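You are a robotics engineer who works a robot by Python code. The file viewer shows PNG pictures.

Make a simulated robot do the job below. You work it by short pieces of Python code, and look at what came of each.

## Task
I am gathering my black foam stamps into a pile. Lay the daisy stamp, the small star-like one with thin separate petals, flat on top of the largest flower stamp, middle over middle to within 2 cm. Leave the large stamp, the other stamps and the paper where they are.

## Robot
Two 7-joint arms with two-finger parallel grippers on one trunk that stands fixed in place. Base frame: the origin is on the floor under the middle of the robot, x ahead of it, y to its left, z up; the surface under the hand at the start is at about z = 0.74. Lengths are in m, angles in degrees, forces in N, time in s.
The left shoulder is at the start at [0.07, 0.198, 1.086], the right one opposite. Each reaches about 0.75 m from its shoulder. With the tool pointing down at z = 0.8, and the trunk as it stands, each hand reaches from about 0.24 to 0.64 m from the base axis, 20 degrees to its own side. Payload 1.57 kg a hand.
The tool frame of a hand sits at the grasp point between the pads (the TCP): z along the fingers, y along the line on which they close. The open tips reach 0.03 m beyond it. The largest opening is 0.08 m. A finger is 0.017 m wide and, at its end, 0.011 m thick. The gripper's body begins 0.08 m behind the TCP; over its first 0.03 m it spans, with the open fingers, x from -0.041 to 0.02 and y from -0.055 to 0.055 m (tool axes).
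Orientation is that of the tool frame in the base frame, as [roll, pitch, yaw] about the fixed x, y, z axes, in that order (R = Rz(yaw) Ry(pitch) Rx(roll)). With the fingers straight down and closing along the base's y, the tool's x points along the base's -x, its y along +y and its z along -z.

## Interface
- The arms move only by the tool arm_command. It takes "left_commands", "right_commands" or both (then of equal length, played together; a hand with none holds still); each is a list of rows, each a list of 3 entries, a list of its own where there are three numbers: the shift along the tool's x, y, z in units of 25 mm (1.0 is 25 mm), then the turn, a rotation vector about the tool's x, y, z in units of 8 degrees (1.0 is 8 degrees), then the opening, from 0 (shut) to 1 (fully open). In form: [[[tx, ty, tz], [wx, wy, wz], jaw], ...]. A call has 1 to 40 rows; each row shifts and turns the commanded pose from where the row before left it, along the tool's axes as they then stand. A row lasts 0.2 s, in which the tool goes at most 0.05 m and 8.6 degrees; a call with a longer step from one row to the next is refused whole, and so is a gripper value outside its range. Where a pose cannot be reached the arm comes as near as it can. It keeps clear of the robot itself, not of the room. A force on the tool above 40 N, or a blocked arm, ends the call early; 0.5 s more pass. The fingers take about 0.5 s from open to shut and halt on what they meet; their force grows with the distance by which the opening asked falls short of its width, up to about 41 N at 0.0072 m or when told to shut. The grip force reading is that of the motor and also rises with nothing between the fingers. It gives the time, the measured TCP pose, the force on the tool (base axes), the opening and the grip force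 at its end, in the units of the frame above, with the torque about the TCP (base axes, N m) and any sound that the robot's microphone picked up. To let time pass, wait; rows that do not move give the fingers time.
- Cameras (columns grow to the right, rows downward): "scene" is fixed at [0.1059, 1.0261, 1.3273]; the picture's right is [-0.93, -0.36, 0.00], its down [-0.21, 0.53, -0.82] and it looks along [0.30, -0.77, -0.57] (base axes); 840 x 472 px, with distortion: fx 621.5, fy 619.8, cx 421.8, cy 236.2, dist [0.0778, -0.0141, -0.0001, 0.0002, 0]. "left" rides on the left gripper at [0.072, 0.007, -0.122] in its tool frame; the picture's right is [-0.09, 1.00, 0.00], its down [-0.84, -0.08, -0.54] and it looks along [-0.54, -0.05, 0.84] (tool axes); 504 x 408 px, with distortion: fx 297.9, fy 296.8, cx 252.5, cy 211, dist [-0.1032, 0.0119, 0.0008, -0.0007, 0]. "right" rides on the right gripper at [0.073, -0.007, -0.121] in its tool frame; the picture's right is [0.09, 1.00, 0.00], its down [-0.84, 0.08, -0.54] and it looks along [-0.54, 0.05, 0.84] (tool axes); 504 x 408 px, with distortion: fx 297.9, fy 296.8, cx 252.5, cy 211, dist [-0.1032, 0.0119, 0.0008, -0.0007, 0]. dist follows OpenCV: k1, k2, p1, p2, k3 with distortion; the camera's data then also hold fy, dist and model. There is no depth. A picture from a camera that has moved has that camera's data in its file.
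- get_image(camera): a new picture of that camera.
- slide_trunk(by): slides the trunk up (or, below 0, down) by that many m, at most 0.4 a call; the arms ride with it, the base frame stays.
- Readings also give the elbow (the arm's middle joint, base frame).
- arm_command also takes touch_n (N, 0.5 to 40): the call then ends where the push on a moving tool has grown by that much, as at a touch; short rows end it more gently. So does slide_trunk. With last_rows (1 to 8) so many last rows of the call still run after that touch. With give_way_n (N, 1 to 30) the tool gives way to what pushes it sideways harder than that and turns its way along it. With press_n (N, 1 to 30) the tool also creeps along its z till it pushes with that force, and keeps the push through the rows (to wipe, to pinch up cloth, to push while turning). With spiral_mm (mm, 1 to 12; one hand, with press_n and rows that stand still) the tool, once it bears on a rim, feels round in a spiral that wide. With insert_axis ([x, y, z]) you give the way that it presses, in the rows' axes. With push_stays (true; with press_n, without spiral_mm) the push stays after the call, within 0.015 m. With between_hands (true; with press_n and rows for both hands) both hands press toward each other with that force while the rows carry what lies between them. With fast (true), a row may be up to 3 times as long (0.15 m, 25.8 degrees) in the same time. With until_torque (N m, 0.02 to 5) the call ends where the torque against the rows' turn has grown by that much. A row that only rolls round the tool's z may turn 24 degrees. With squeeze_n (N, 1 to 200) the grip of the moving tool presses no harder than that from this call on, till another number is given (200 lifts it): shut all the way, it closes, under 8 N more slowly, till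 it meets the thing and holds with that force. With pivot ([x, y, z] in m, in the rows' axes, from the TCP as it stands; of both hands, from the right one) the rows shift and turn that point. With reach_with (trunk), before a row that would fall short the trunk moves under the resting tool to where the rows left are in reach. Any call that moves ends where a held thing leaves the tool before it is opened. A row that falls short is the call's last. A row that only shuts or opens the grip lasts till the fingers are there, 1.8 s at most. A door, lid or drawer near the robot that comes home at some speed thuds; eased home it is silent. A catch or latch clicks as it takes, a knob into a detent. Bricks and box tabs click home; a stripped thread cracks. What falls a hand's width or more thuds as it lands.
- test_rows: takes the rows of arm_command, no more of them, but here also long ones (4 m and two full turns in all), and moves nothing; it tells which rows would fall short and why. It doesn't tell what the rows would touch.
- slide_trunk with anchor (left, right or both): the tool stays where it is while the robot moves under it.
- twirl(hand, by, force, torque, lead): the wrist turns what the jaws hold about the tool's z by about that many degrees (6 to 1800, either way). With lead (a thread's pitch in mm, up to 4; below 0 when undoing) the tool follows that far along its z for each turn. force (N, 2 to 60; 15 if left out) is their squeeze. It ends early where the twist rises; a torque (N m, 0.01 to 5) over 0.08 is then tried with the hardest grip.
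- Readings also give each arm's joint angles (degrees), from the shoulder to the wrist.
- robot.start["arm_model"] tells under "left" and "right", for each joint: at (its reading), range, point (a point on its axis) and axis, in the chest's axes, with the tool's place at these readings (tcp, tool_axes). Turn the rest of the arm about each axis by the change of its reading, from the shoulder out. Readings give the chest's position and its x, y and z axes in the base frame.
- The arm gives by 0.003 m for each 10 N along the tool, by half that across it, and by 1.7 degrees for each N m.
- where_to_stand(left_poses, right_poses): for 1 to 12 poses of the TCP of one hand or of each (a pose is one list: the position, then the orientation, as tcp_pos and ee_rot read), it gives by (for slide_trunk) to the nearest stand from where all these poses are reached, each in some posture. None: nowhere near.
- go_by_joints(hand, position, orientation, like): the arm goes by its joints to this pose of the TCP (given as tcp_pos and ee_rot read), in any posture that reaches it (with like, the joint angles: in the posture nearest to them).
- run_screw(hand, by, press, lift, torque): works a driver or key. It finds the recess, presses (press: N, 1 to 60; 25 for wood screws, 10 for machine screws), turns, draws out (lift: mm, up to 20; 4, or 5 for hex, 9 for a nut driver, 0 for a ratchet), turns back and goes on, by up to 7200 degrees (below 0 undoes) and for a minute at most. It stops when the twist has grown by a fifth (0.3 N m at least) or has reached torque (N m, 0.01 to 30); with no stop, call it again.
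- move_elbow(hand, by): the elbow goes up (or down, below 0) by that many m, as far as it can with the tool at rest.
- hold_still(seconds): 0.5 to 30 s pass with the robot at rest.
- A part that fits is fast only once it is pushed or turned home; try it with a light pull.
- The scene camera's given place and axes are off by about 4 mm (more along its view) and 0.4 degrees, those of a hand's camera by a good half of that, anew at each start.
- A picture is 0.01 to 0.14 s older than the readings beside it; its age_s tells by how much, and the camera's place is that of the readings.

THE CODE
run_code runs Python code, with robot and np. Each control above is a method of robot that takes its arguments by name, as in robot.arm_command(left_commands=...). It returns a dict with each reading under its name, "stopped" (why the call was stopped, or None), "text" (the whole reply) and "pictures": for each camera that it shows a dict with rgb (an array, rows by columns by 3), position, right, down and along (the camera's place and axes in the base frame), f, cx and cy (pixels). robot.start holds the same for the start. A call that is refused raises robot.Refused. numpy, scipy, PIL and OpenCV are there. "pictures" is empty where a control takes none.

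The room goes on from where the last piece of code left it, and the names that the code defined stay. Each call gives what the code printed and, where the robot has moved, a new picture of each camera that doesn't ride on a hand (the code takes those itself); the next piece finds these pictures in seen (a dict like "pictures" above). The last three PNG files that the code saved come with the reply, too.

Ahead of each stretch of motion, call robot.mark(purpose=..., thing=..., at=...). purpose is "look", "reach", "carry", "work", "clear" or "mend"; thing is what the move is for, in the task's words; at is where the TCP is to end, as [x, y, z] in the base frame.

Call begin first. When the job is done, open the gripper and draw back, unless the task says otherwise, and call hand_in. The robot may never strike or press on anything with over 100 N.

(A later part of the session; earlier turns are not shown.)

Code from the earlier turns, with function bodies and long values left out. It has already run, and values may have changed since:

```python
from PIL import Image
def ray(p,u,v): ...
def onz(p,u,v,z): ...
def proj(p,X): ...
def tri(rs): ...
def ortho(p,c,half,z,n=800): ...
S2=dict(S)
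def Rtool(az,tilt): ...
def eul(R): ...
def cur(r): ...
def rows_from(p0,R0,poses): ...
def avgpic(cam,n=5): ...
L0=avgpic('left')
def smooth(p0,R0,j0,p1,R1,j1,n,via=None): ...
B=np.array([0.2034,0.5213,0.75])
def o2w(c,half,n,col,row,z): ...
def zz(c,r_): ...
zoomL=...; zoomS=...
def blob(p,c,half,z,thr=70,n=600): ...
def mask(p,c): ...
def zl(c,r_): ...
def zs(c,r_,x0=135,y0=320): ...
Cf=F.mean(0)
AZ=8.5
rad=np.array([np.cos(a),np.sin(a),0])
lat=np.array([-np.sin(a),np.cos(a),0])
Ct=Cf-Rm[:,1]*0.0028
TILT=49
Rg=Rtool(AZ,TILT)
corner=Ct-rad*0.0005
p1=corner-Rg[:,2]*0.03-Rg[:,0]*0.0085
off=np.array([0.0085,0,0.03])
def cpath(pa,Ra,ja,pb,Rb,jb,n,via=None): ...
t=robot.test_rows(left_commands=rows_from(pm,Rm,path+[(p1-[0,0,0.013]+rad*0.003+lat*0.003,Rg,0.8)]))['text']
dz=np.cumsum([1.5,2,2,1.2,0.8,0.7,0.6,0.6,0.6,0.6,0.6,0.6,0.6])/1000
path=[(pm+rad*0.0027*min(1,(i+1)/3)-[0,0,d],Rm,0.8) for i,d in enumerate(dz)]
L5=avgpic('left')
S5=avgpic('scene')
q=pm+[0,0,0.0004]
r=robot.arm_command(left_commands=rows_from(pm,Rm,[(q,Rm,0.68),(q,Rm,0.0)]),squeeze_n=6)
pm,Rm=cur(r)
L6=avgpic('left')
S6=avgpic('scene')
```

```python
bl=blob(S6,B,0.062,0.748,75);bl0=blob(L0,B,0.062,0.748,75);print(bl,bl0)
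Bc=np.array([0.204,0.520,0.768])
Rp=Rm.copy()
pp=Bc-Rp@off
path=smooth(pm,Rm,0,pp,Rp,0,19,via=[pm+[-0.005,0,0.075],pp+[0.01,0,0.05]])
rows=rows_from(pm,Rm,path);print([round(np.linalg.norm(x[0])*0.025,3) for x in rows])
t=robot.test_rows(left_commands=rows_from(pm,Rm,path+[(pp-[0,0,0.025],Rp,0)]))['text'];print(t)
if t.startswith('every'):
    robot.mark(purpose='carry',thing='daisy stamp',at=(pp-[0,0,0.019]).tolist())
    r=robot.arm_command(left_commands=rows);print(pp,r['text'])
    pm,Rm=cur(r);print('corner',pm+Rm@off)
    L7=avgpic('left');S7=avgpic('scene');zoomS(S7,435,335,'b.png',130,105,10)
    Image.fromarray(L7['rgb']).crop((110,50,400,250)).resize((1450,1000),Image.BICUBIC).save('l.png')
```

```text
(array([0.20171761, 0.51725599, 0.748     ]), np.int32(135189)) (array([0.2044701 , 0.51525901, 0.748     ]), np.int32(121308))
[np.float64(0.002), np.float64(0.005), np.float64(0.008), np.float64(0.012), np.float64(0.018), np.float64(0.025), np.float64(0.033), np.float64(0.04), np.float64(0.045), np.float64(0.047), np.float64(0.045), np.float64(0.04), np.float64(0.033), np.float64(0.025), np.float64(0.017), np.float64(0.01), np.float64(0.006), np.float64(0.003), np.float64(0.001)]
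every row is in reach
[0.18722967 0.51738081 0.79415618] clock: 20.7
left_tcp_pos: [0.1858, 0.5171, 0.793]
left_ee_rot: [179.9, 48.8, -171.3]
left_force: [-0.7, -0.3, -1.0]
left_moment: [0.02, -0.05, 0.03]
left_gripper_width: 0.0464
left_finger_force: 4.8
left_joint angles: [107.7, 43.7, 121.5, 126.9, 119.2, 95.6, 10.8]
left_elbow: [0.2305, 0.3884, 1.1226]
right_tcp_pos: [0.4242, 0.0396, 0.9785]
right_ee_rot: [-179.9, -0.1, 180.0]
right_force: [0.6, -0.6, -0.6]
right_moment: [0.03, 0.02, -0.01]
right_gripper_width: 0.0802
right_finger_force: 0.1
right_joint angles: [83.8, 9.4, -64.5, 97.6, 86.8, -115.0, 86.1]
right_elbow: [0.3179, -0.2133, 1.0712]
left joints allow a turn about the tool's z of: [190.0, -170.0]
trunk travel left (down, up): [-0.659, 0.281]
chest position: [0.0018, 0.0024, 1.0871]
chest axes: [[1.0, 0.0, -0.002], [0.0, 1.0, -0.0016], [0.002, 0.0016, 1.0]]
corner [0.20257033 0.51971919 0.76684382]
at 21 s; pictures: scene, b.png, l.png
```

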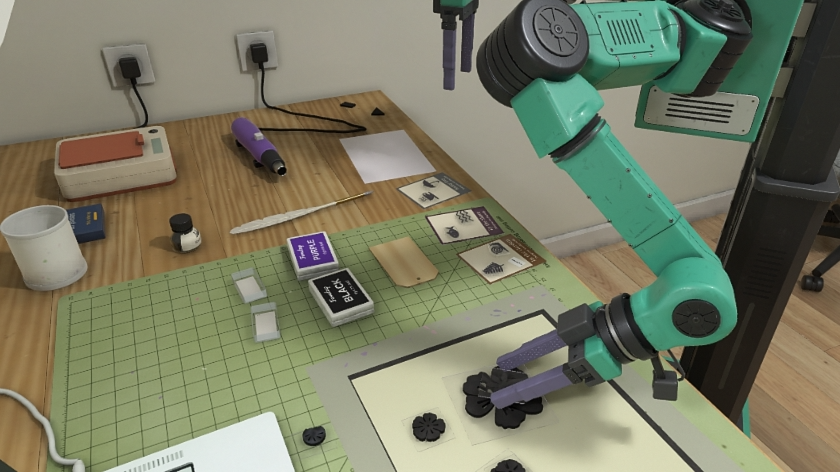

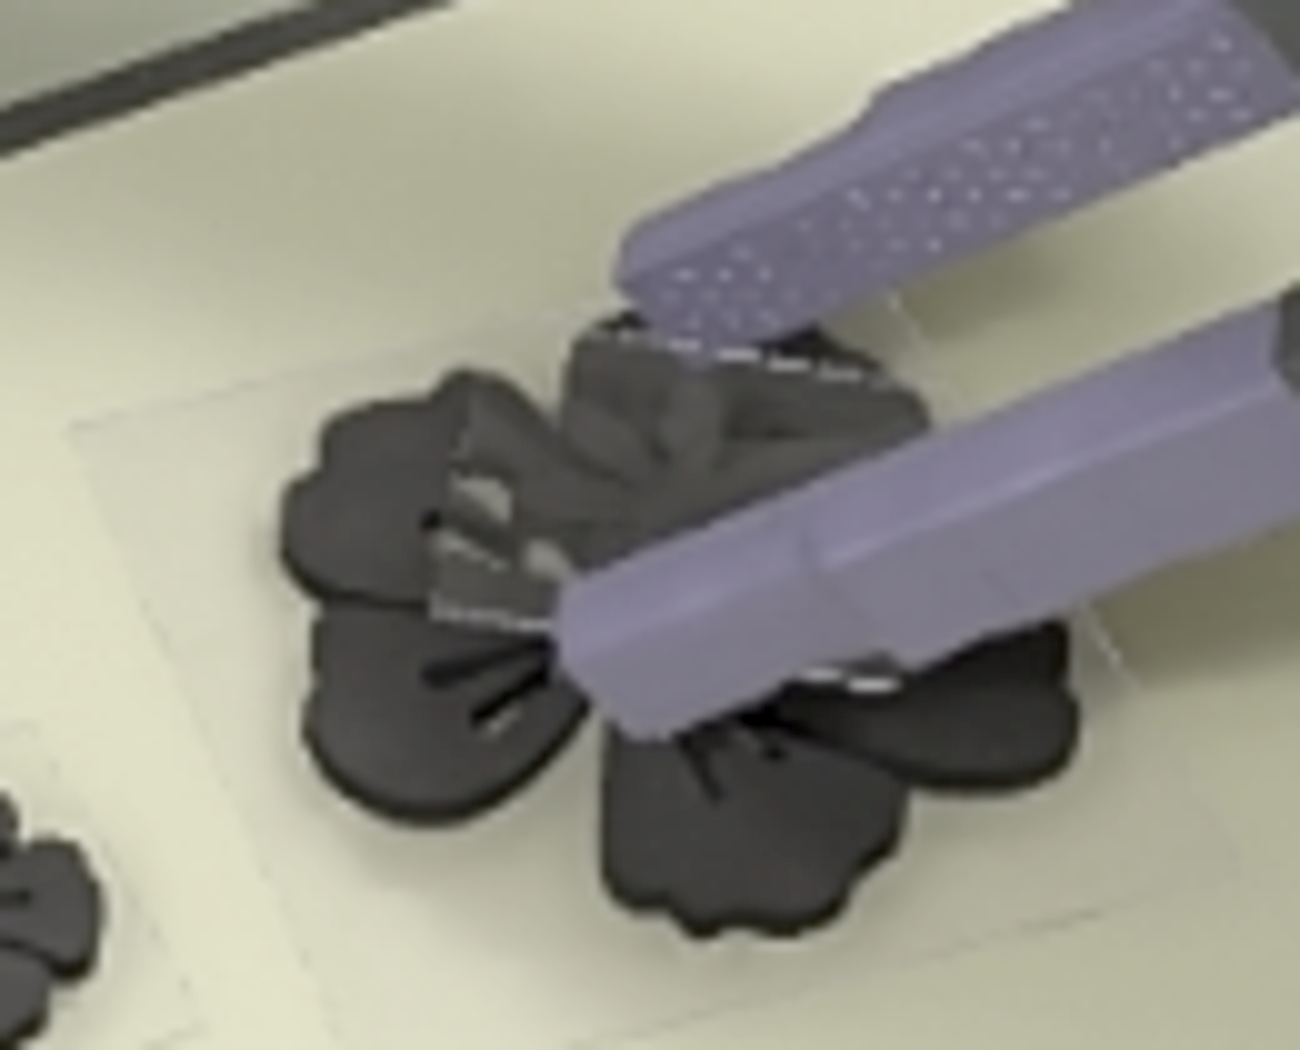

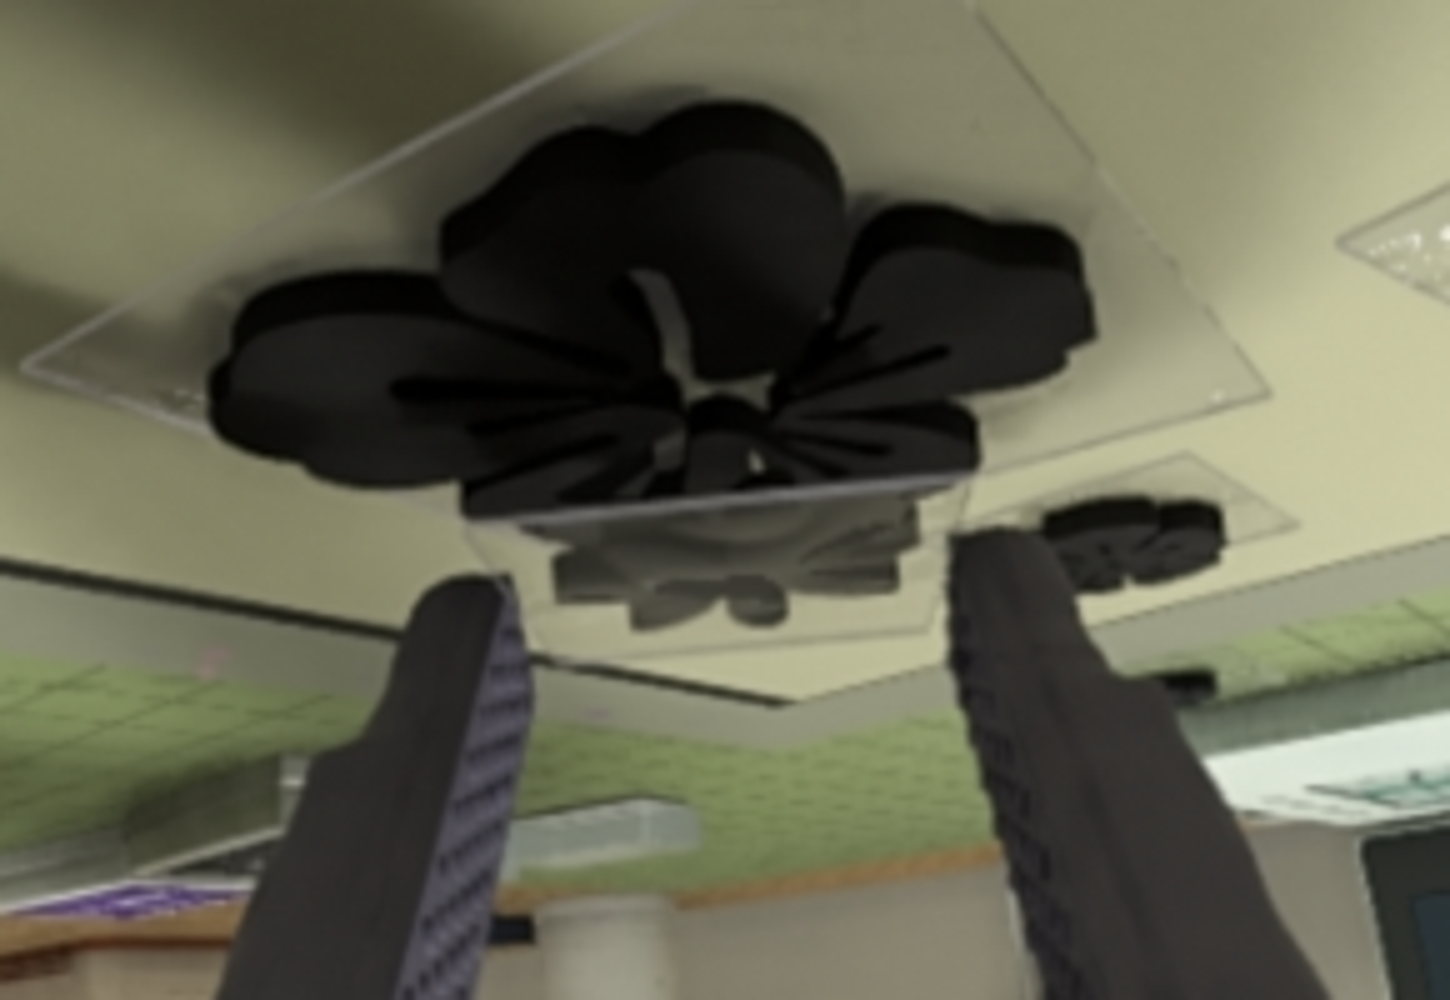

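```python
def z5(c,r_): return (c/5+110-.5,r_/5+50-.5)
def T(l,s): 
    X,e=tri([ray(L7,*z5(*l)),ray(S7,*zs(*s,435,335))]);return X,round(e[0],4)
print('daisy far +y',T((932,630),(433,610)));print('daisy near +y',T((975,478),(898,686)))
print('large film d',T((22,368),(860,243)));print('large film b',T((1270,395),(370,1105)))
print('large middle',T((725,400),(655,620)))
a1=T((932,630),(433,610))[0];a2=T((975,478),(898,686))[0];print('daisy middle',(a1+a2)/2-lat*0.0232)
```

```text
daisy far +y (array([0.22237653, 0.54976426, 0.77164062]), np.float64(0.0003))
daisy near +y (array([0.1703552 , 0.5412992 , 0.77184146]), np.float64(0.0004))
large film d (array([0.19475506, 0.44947366, 0.74579055]), np.float64(0.0))
large film b (array([0.21458025, 0.5952174 , 0.74407187]), np.float64(0.0002))
large middle (array([0.20185766, 0.52331093, 0.7499248 ]), np.float64(0.0006))
daisy middle [0.19979505 0.52258656 0.77174104]
at 21 s; pictures: none, as the robot has not moved
```

```python
dz=np.cumsum([2,4,4,3,2,1.2,0.8,0.6,0.6,0.6,0.6,0.6,0.6,0.6,0.6])/1000
sh=np.array([0.004,-0.0018,0])
path=[(pm+sh*min(1,(i+1)/4)-[0,0,d],Rm,0) for i,d in enumerate(dz)]
robot.mark(purpose='carry',thing='daisy stamp',at=(pm+sh-[0,0,0.018]).tolist())
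r=robot.arm_command(left_commands=rows_from(pm,Rm,path),touch_n=1.5);print(r['text'])
pm,Rm=cur(r);print('corner',pm+Rm@off)
L8=avgpic('left');S8=avgpic('scene');zoomS(S8,435,335,'b.png',130,105,10)
def wideL(p):
    im=np.array(Image.fromarray(p['rgb']).crop((110,50,400,250)).resize((1450,1000),Image.BICUBIC));Image.fromarray((255*(im/255.)**0.6).astype(np.uint8)).save('l.png')
wideL(L8)
```

```text
clock: 22.6
left_tcp_pos: [0.1933, 0.5162, 0.7759]
left_ee_rot: [179.9, 48.9, -171.6]
left_force: [0.8, 0.6, 2.1]
left_moment: [-0.02, -0.05, 0.01]
left_gripper_width: 0.0464
left_finger_force: 5.5
left_joint angles: [107.4, 45.4, 125.3, 125.2, 120.7, 92.7, 9.2]
left_elbow: [0.2288, 0.3914, 1.1163]
right_tcp_pos: [0.4242, 0.0395, 0.9785]
right_ee_rot: [-179.9, -0.1, 180.0]
right_force: [0.4, -0.1, -0.1]
right_moment: [0.02, -0.03, 0.01]
right_gripper_width: 0.0802
right_finger_force: 0.0
right_joint angles: [83.8, 9.4, -64.5, 97.6, 86.8, -115.0, 86.1]
right_elbow: [0.3179, -0.2133, 1.0712]
left joints allow a turn about the tool's z of: [200.0, -170.0]
trunk travel left (down, up): [-0.66, 0.28]
chest position: [0.0018, 0.0022, 1.0871]
chest axes: [[1.0, 0.0, -0.0019], [0.0, 1.0, -0.0014], [0.0019, 0.0014, 1.0]]
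stopped in row 7 (left hand): the force on the tool changed by as much as was asked; the commanded pose now lies on the row's line, as far along as the tool got
corner [0.21012895 0.51873801 0.74977348]
at 23 s; pictures: scene, b.png, l.png
```

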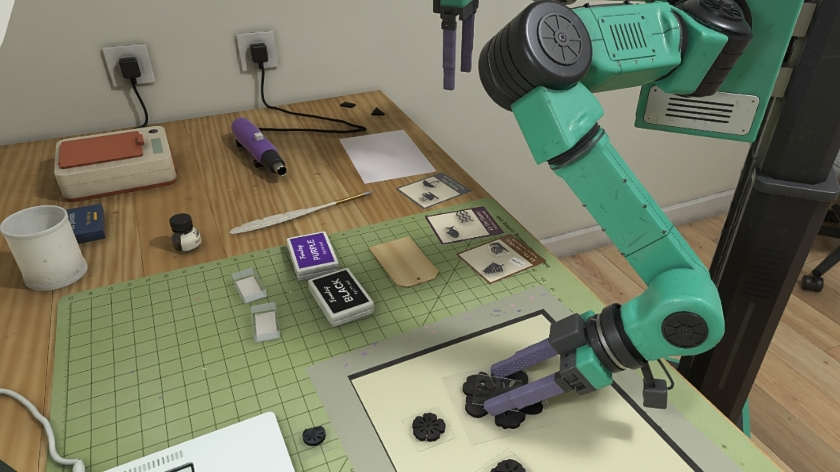

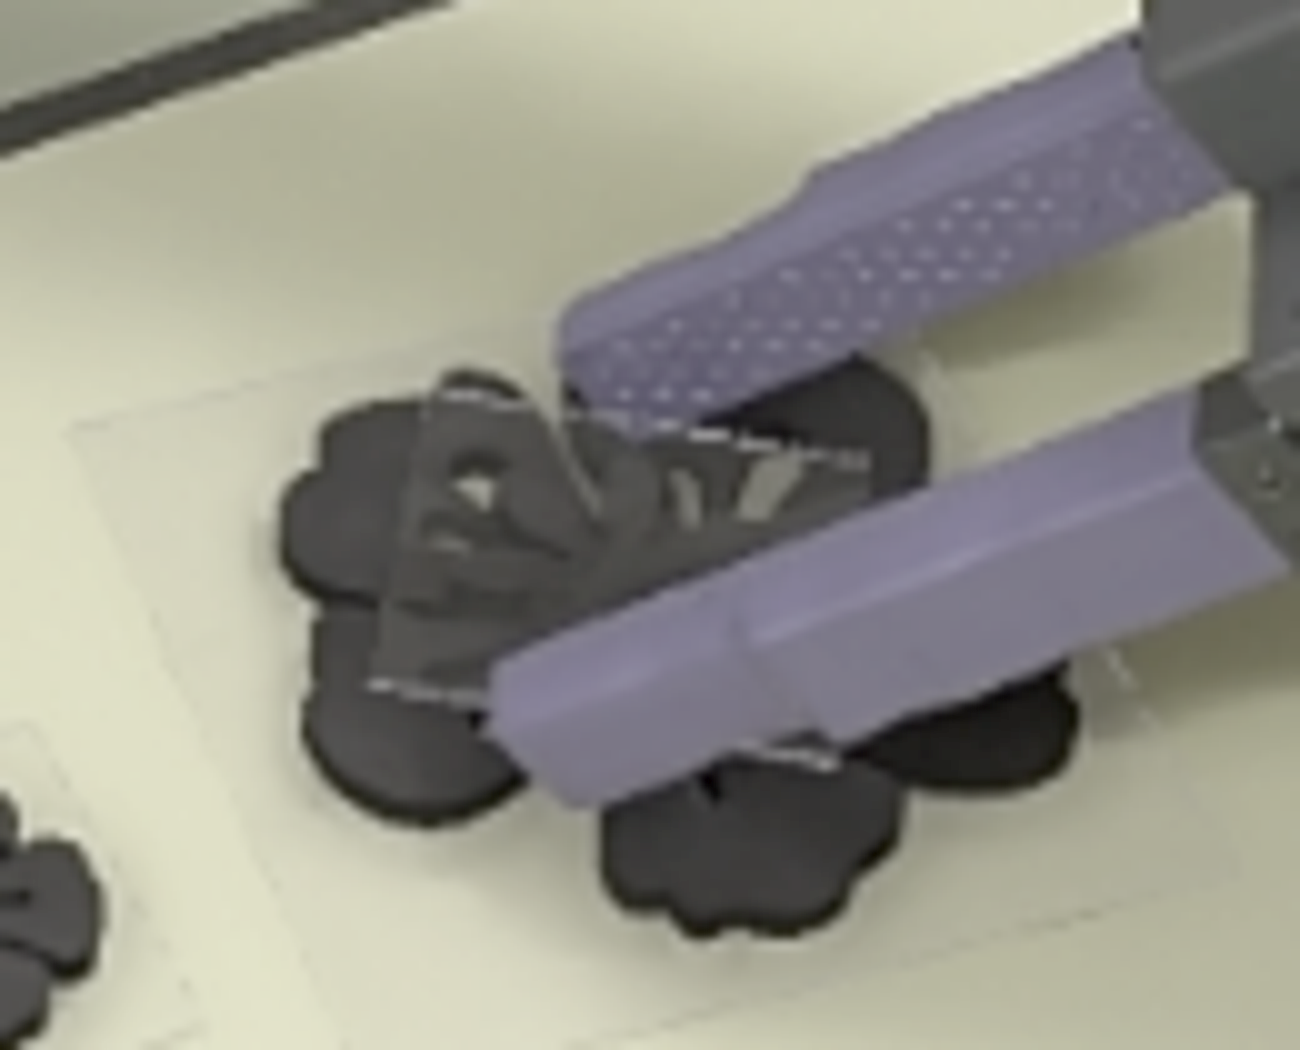

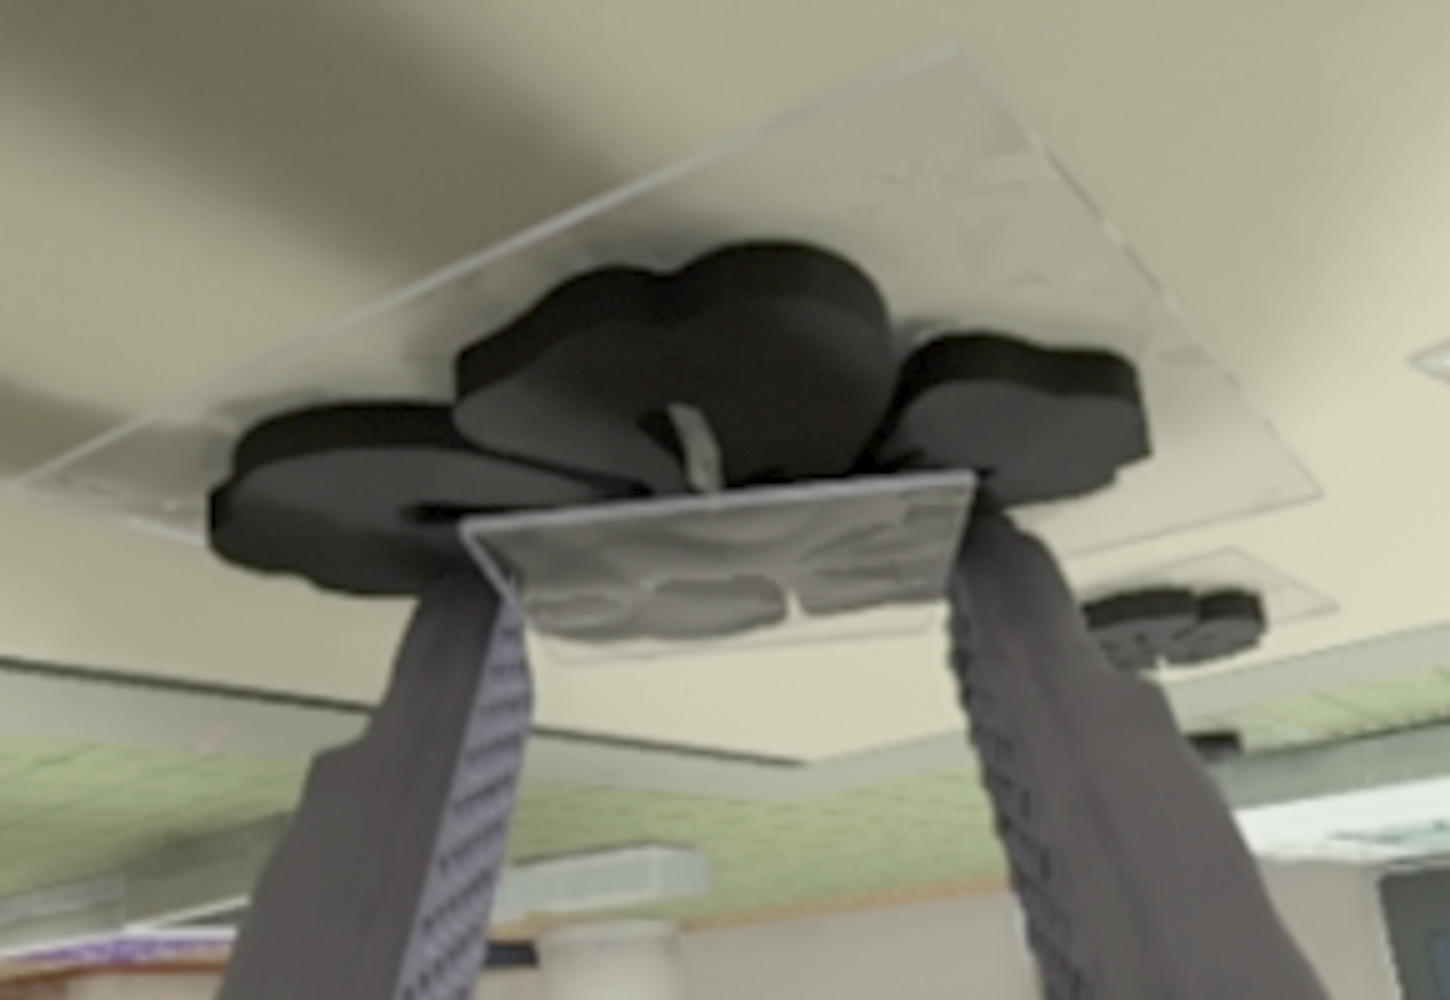

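```python
q=pm+[0,0,0.0005];pe=pm+np.array([-0.015,0,0.13])
path=[(q,Rm,0),(q,Rm,0.74)]+smooth(q,Rm,0.74,pe,Rm,1.0,8,via=[q+[0,0,0.06]])
rows=rows_from(pm,Rm,path)
t=robot.test_rows(left_commands=rows)['text'];print(t)
if t.startswith('every'):
    robot.mark(purpose='clear',thing='daisy stamp',at=pe.tolist())
    r=robot.arm_command(left_commands=rows);print(r['text'])
    pm,Rm=cur(r)
    L9=avgpic('left');S9=avgpic('scene');zoomS(S9,435,345,'b.png',130,105,10)
    Image.fromarray(L9['rgb']).resize((1260,1020),Image.BICUBIC).save('l.png')
    d=np.abs(S9['rgb'].astype(float)*S2['rgb'].mean()/S9['rgb'].mean()-S2['rgb']).max(2)
    Image.fromarray(np.clip(d*4,0,255).astype(np.uint8)).resize((1260,708)).save('a.png')
```

```text
every row is in reach
clock: 25.1
left_tcp_pos: [0.176, 0.5139, 0.9066]
left_ee_rot: [179.8, 48.7, -171.3]
left_force: [0.1, 0.3, 0.3]
left_moment: [0.0, 0.01, -0.04]
left_gripper_width: 0.0794
left_finger_force: 0.1
left_joint angles: [126.7, 31.3, 92.5, 138.2, 100.7, 98.6, 17.5]
left_elbow: [0.233, 0.3518, 1.2033]
right_tcp_pos: [0.4242, 0.0395, 0.9788]
right_ee_rot: [-179.9, -0.1, 180.0]
right_force: [0.9, 0.3, -0.7]
right_moment: [-0.03, 0.02, -0.02]
right_gripper_width: 0.0802
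right_finger_force: 0.1
right_joint angles: [83.8, 9.4, -64.6, 97.6, 86.7, -115.0, 86.1]
right_elbow: [0.3182, -0.2116, 1.074]
left joints allow a turn about the tool's z of: [190.0, -150.0]
trunk travel left (down, up): [-0.66, 0.28]
chest position: [0.002, 0.0008, 1.0866]
chest axes: [[1.0, 0.0, -0.0018], [0.0, 1.0, -0.0013], [0.0018, 0.0013, 1.0]]
at 25 s; pictures: scene, b.png, l.png, a.png
```

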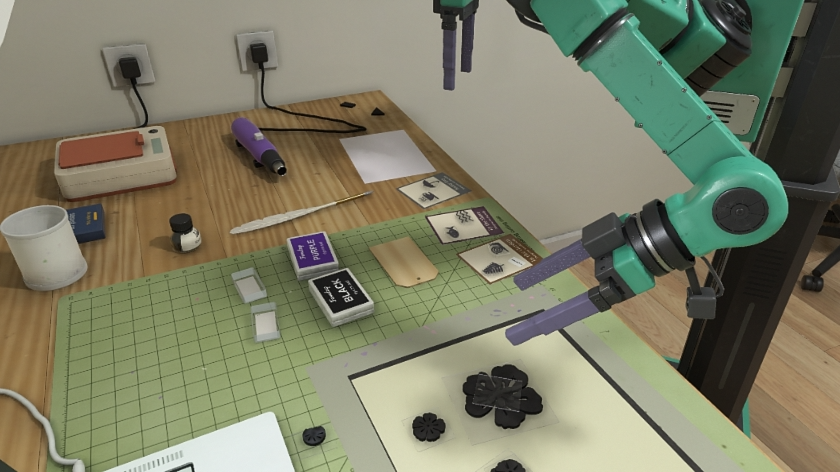

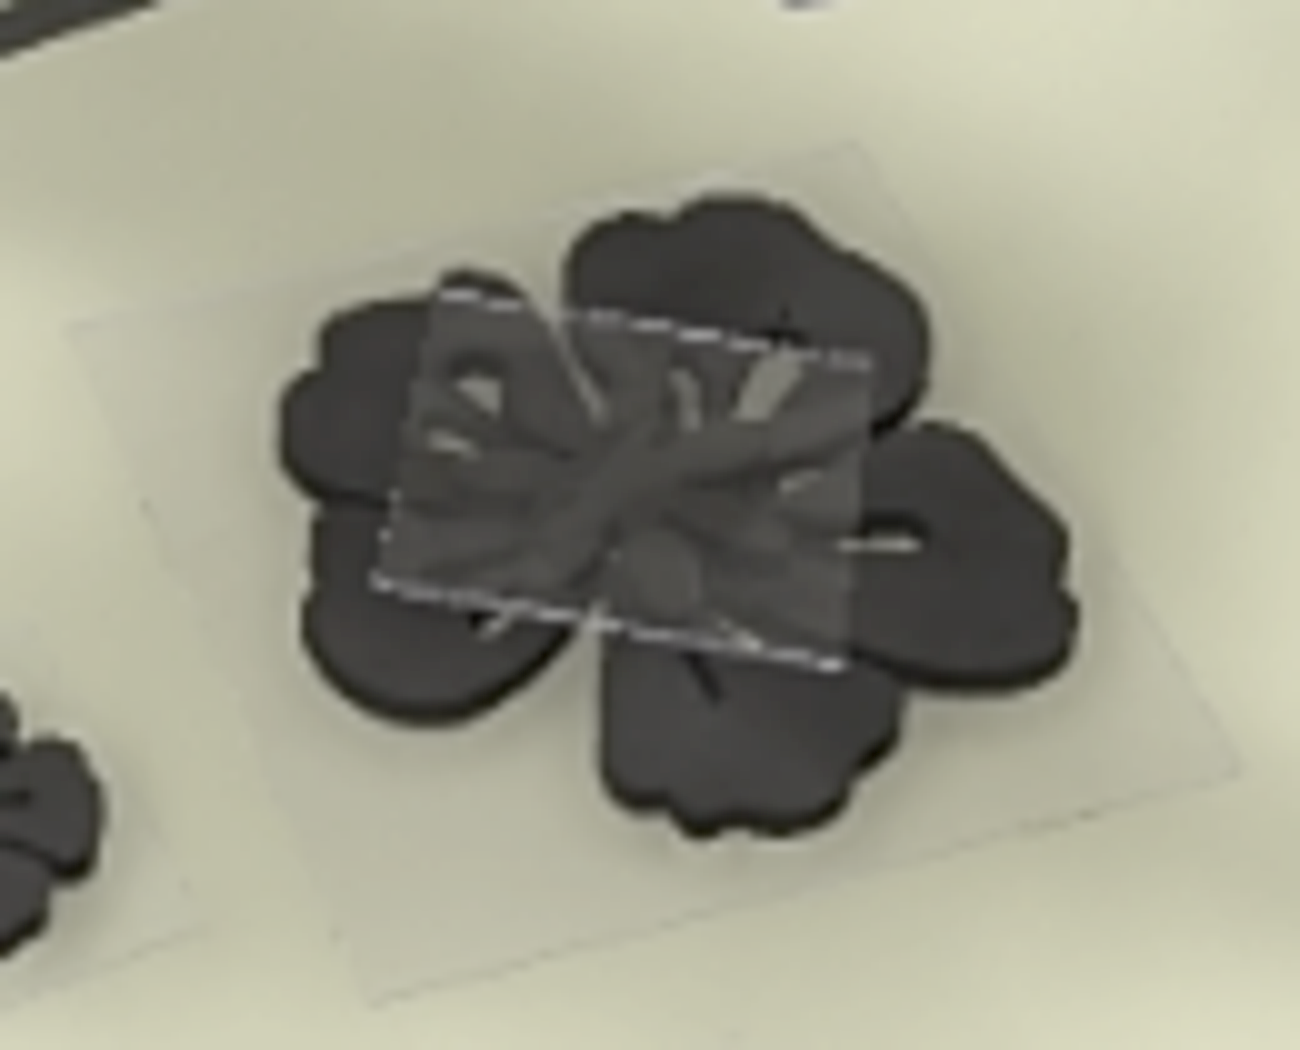

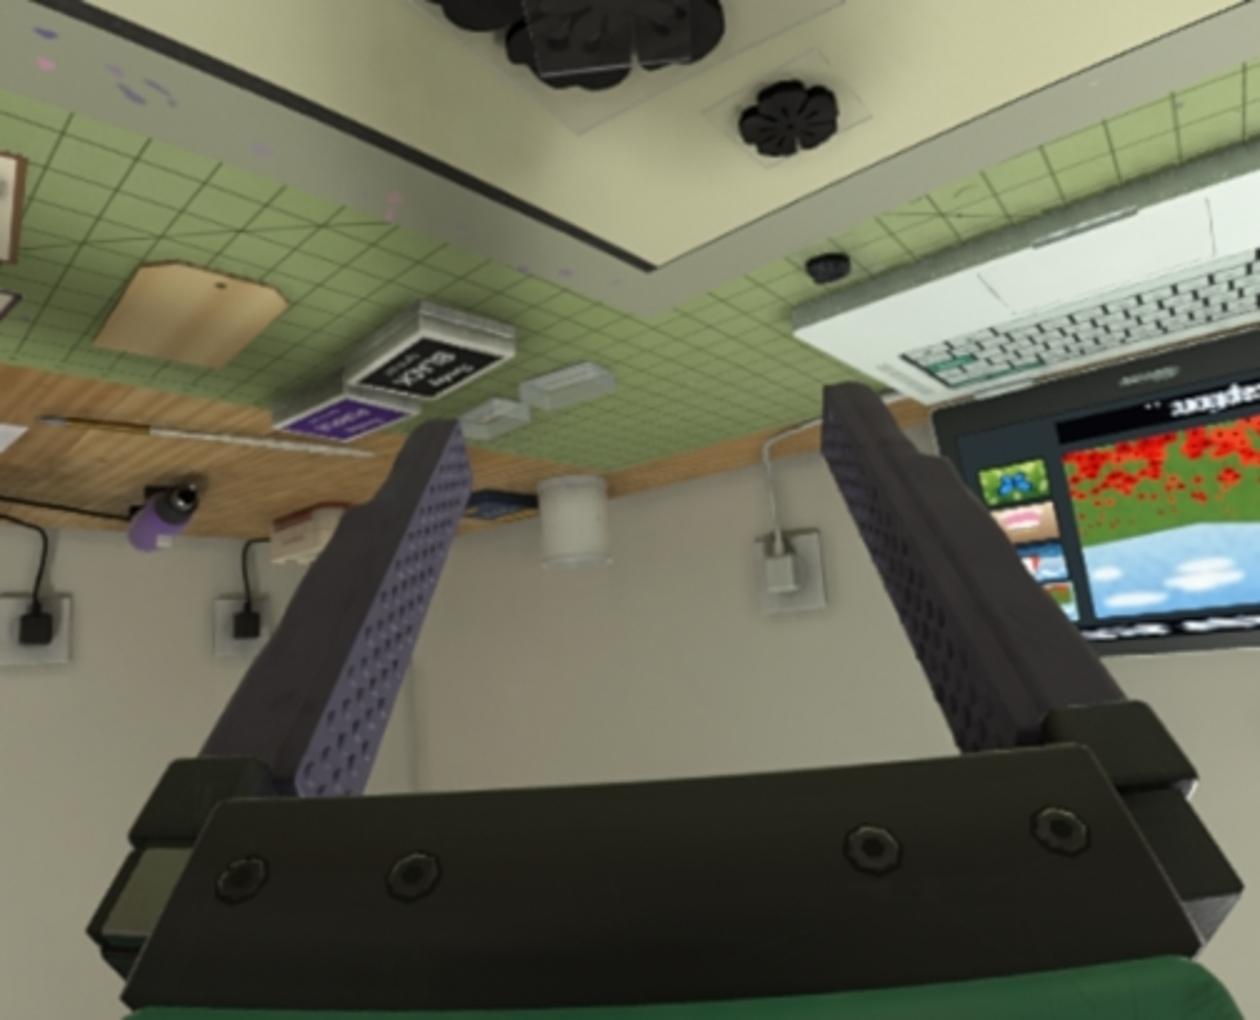

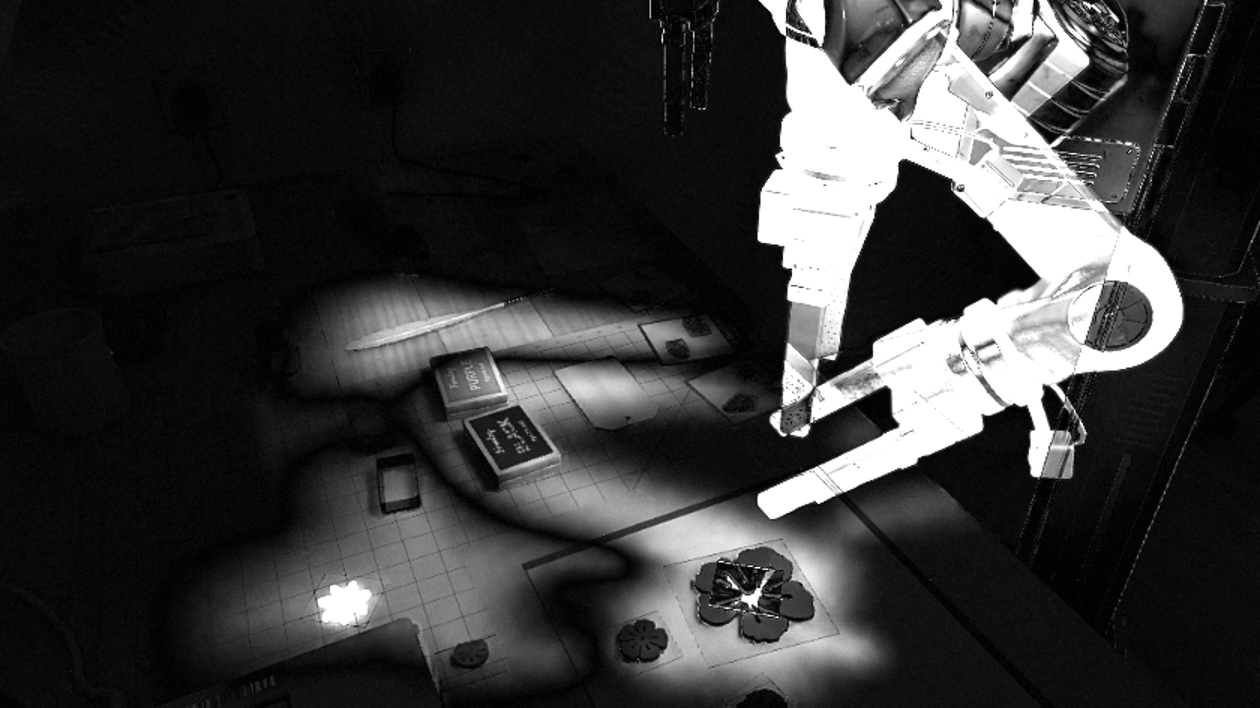

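```python
Dq=np.array([onz(S9,*zs(*q,435,345),0.754) for q in [(438,290),(872,360),(845,668),(372,582)]])
Bq=np.array([onz(S9,*zs(*q,435,345),0.745) for q in [(68,325),(860,143),(1243,772),(370,1005)]])
print(Dq.mean(0),Bq.mean(0),np.linalg.norm((Dq.mean(0)-Bq.mean(0))[:2]),np.linalg.norm((Dq.mean(0)-bl[0])[:2]))
print([round(np.linalg.norm(Dq[i]-Dq[i-1]),4) for i in range(4)])
```

```text
[0.20614631 0.51987579 0.754     ] [0.204719   0.52219313 0.745     ] 0.002721629385533854 0.005145560142546392
[np.float64(0.0467), np.float64(0.0528), np.float64(0.0474), np.float64(0.0548)]
at 25 s; pictures: none, as the robot has not moved
```

Request:
hand_in()

```text
Handed in.
```

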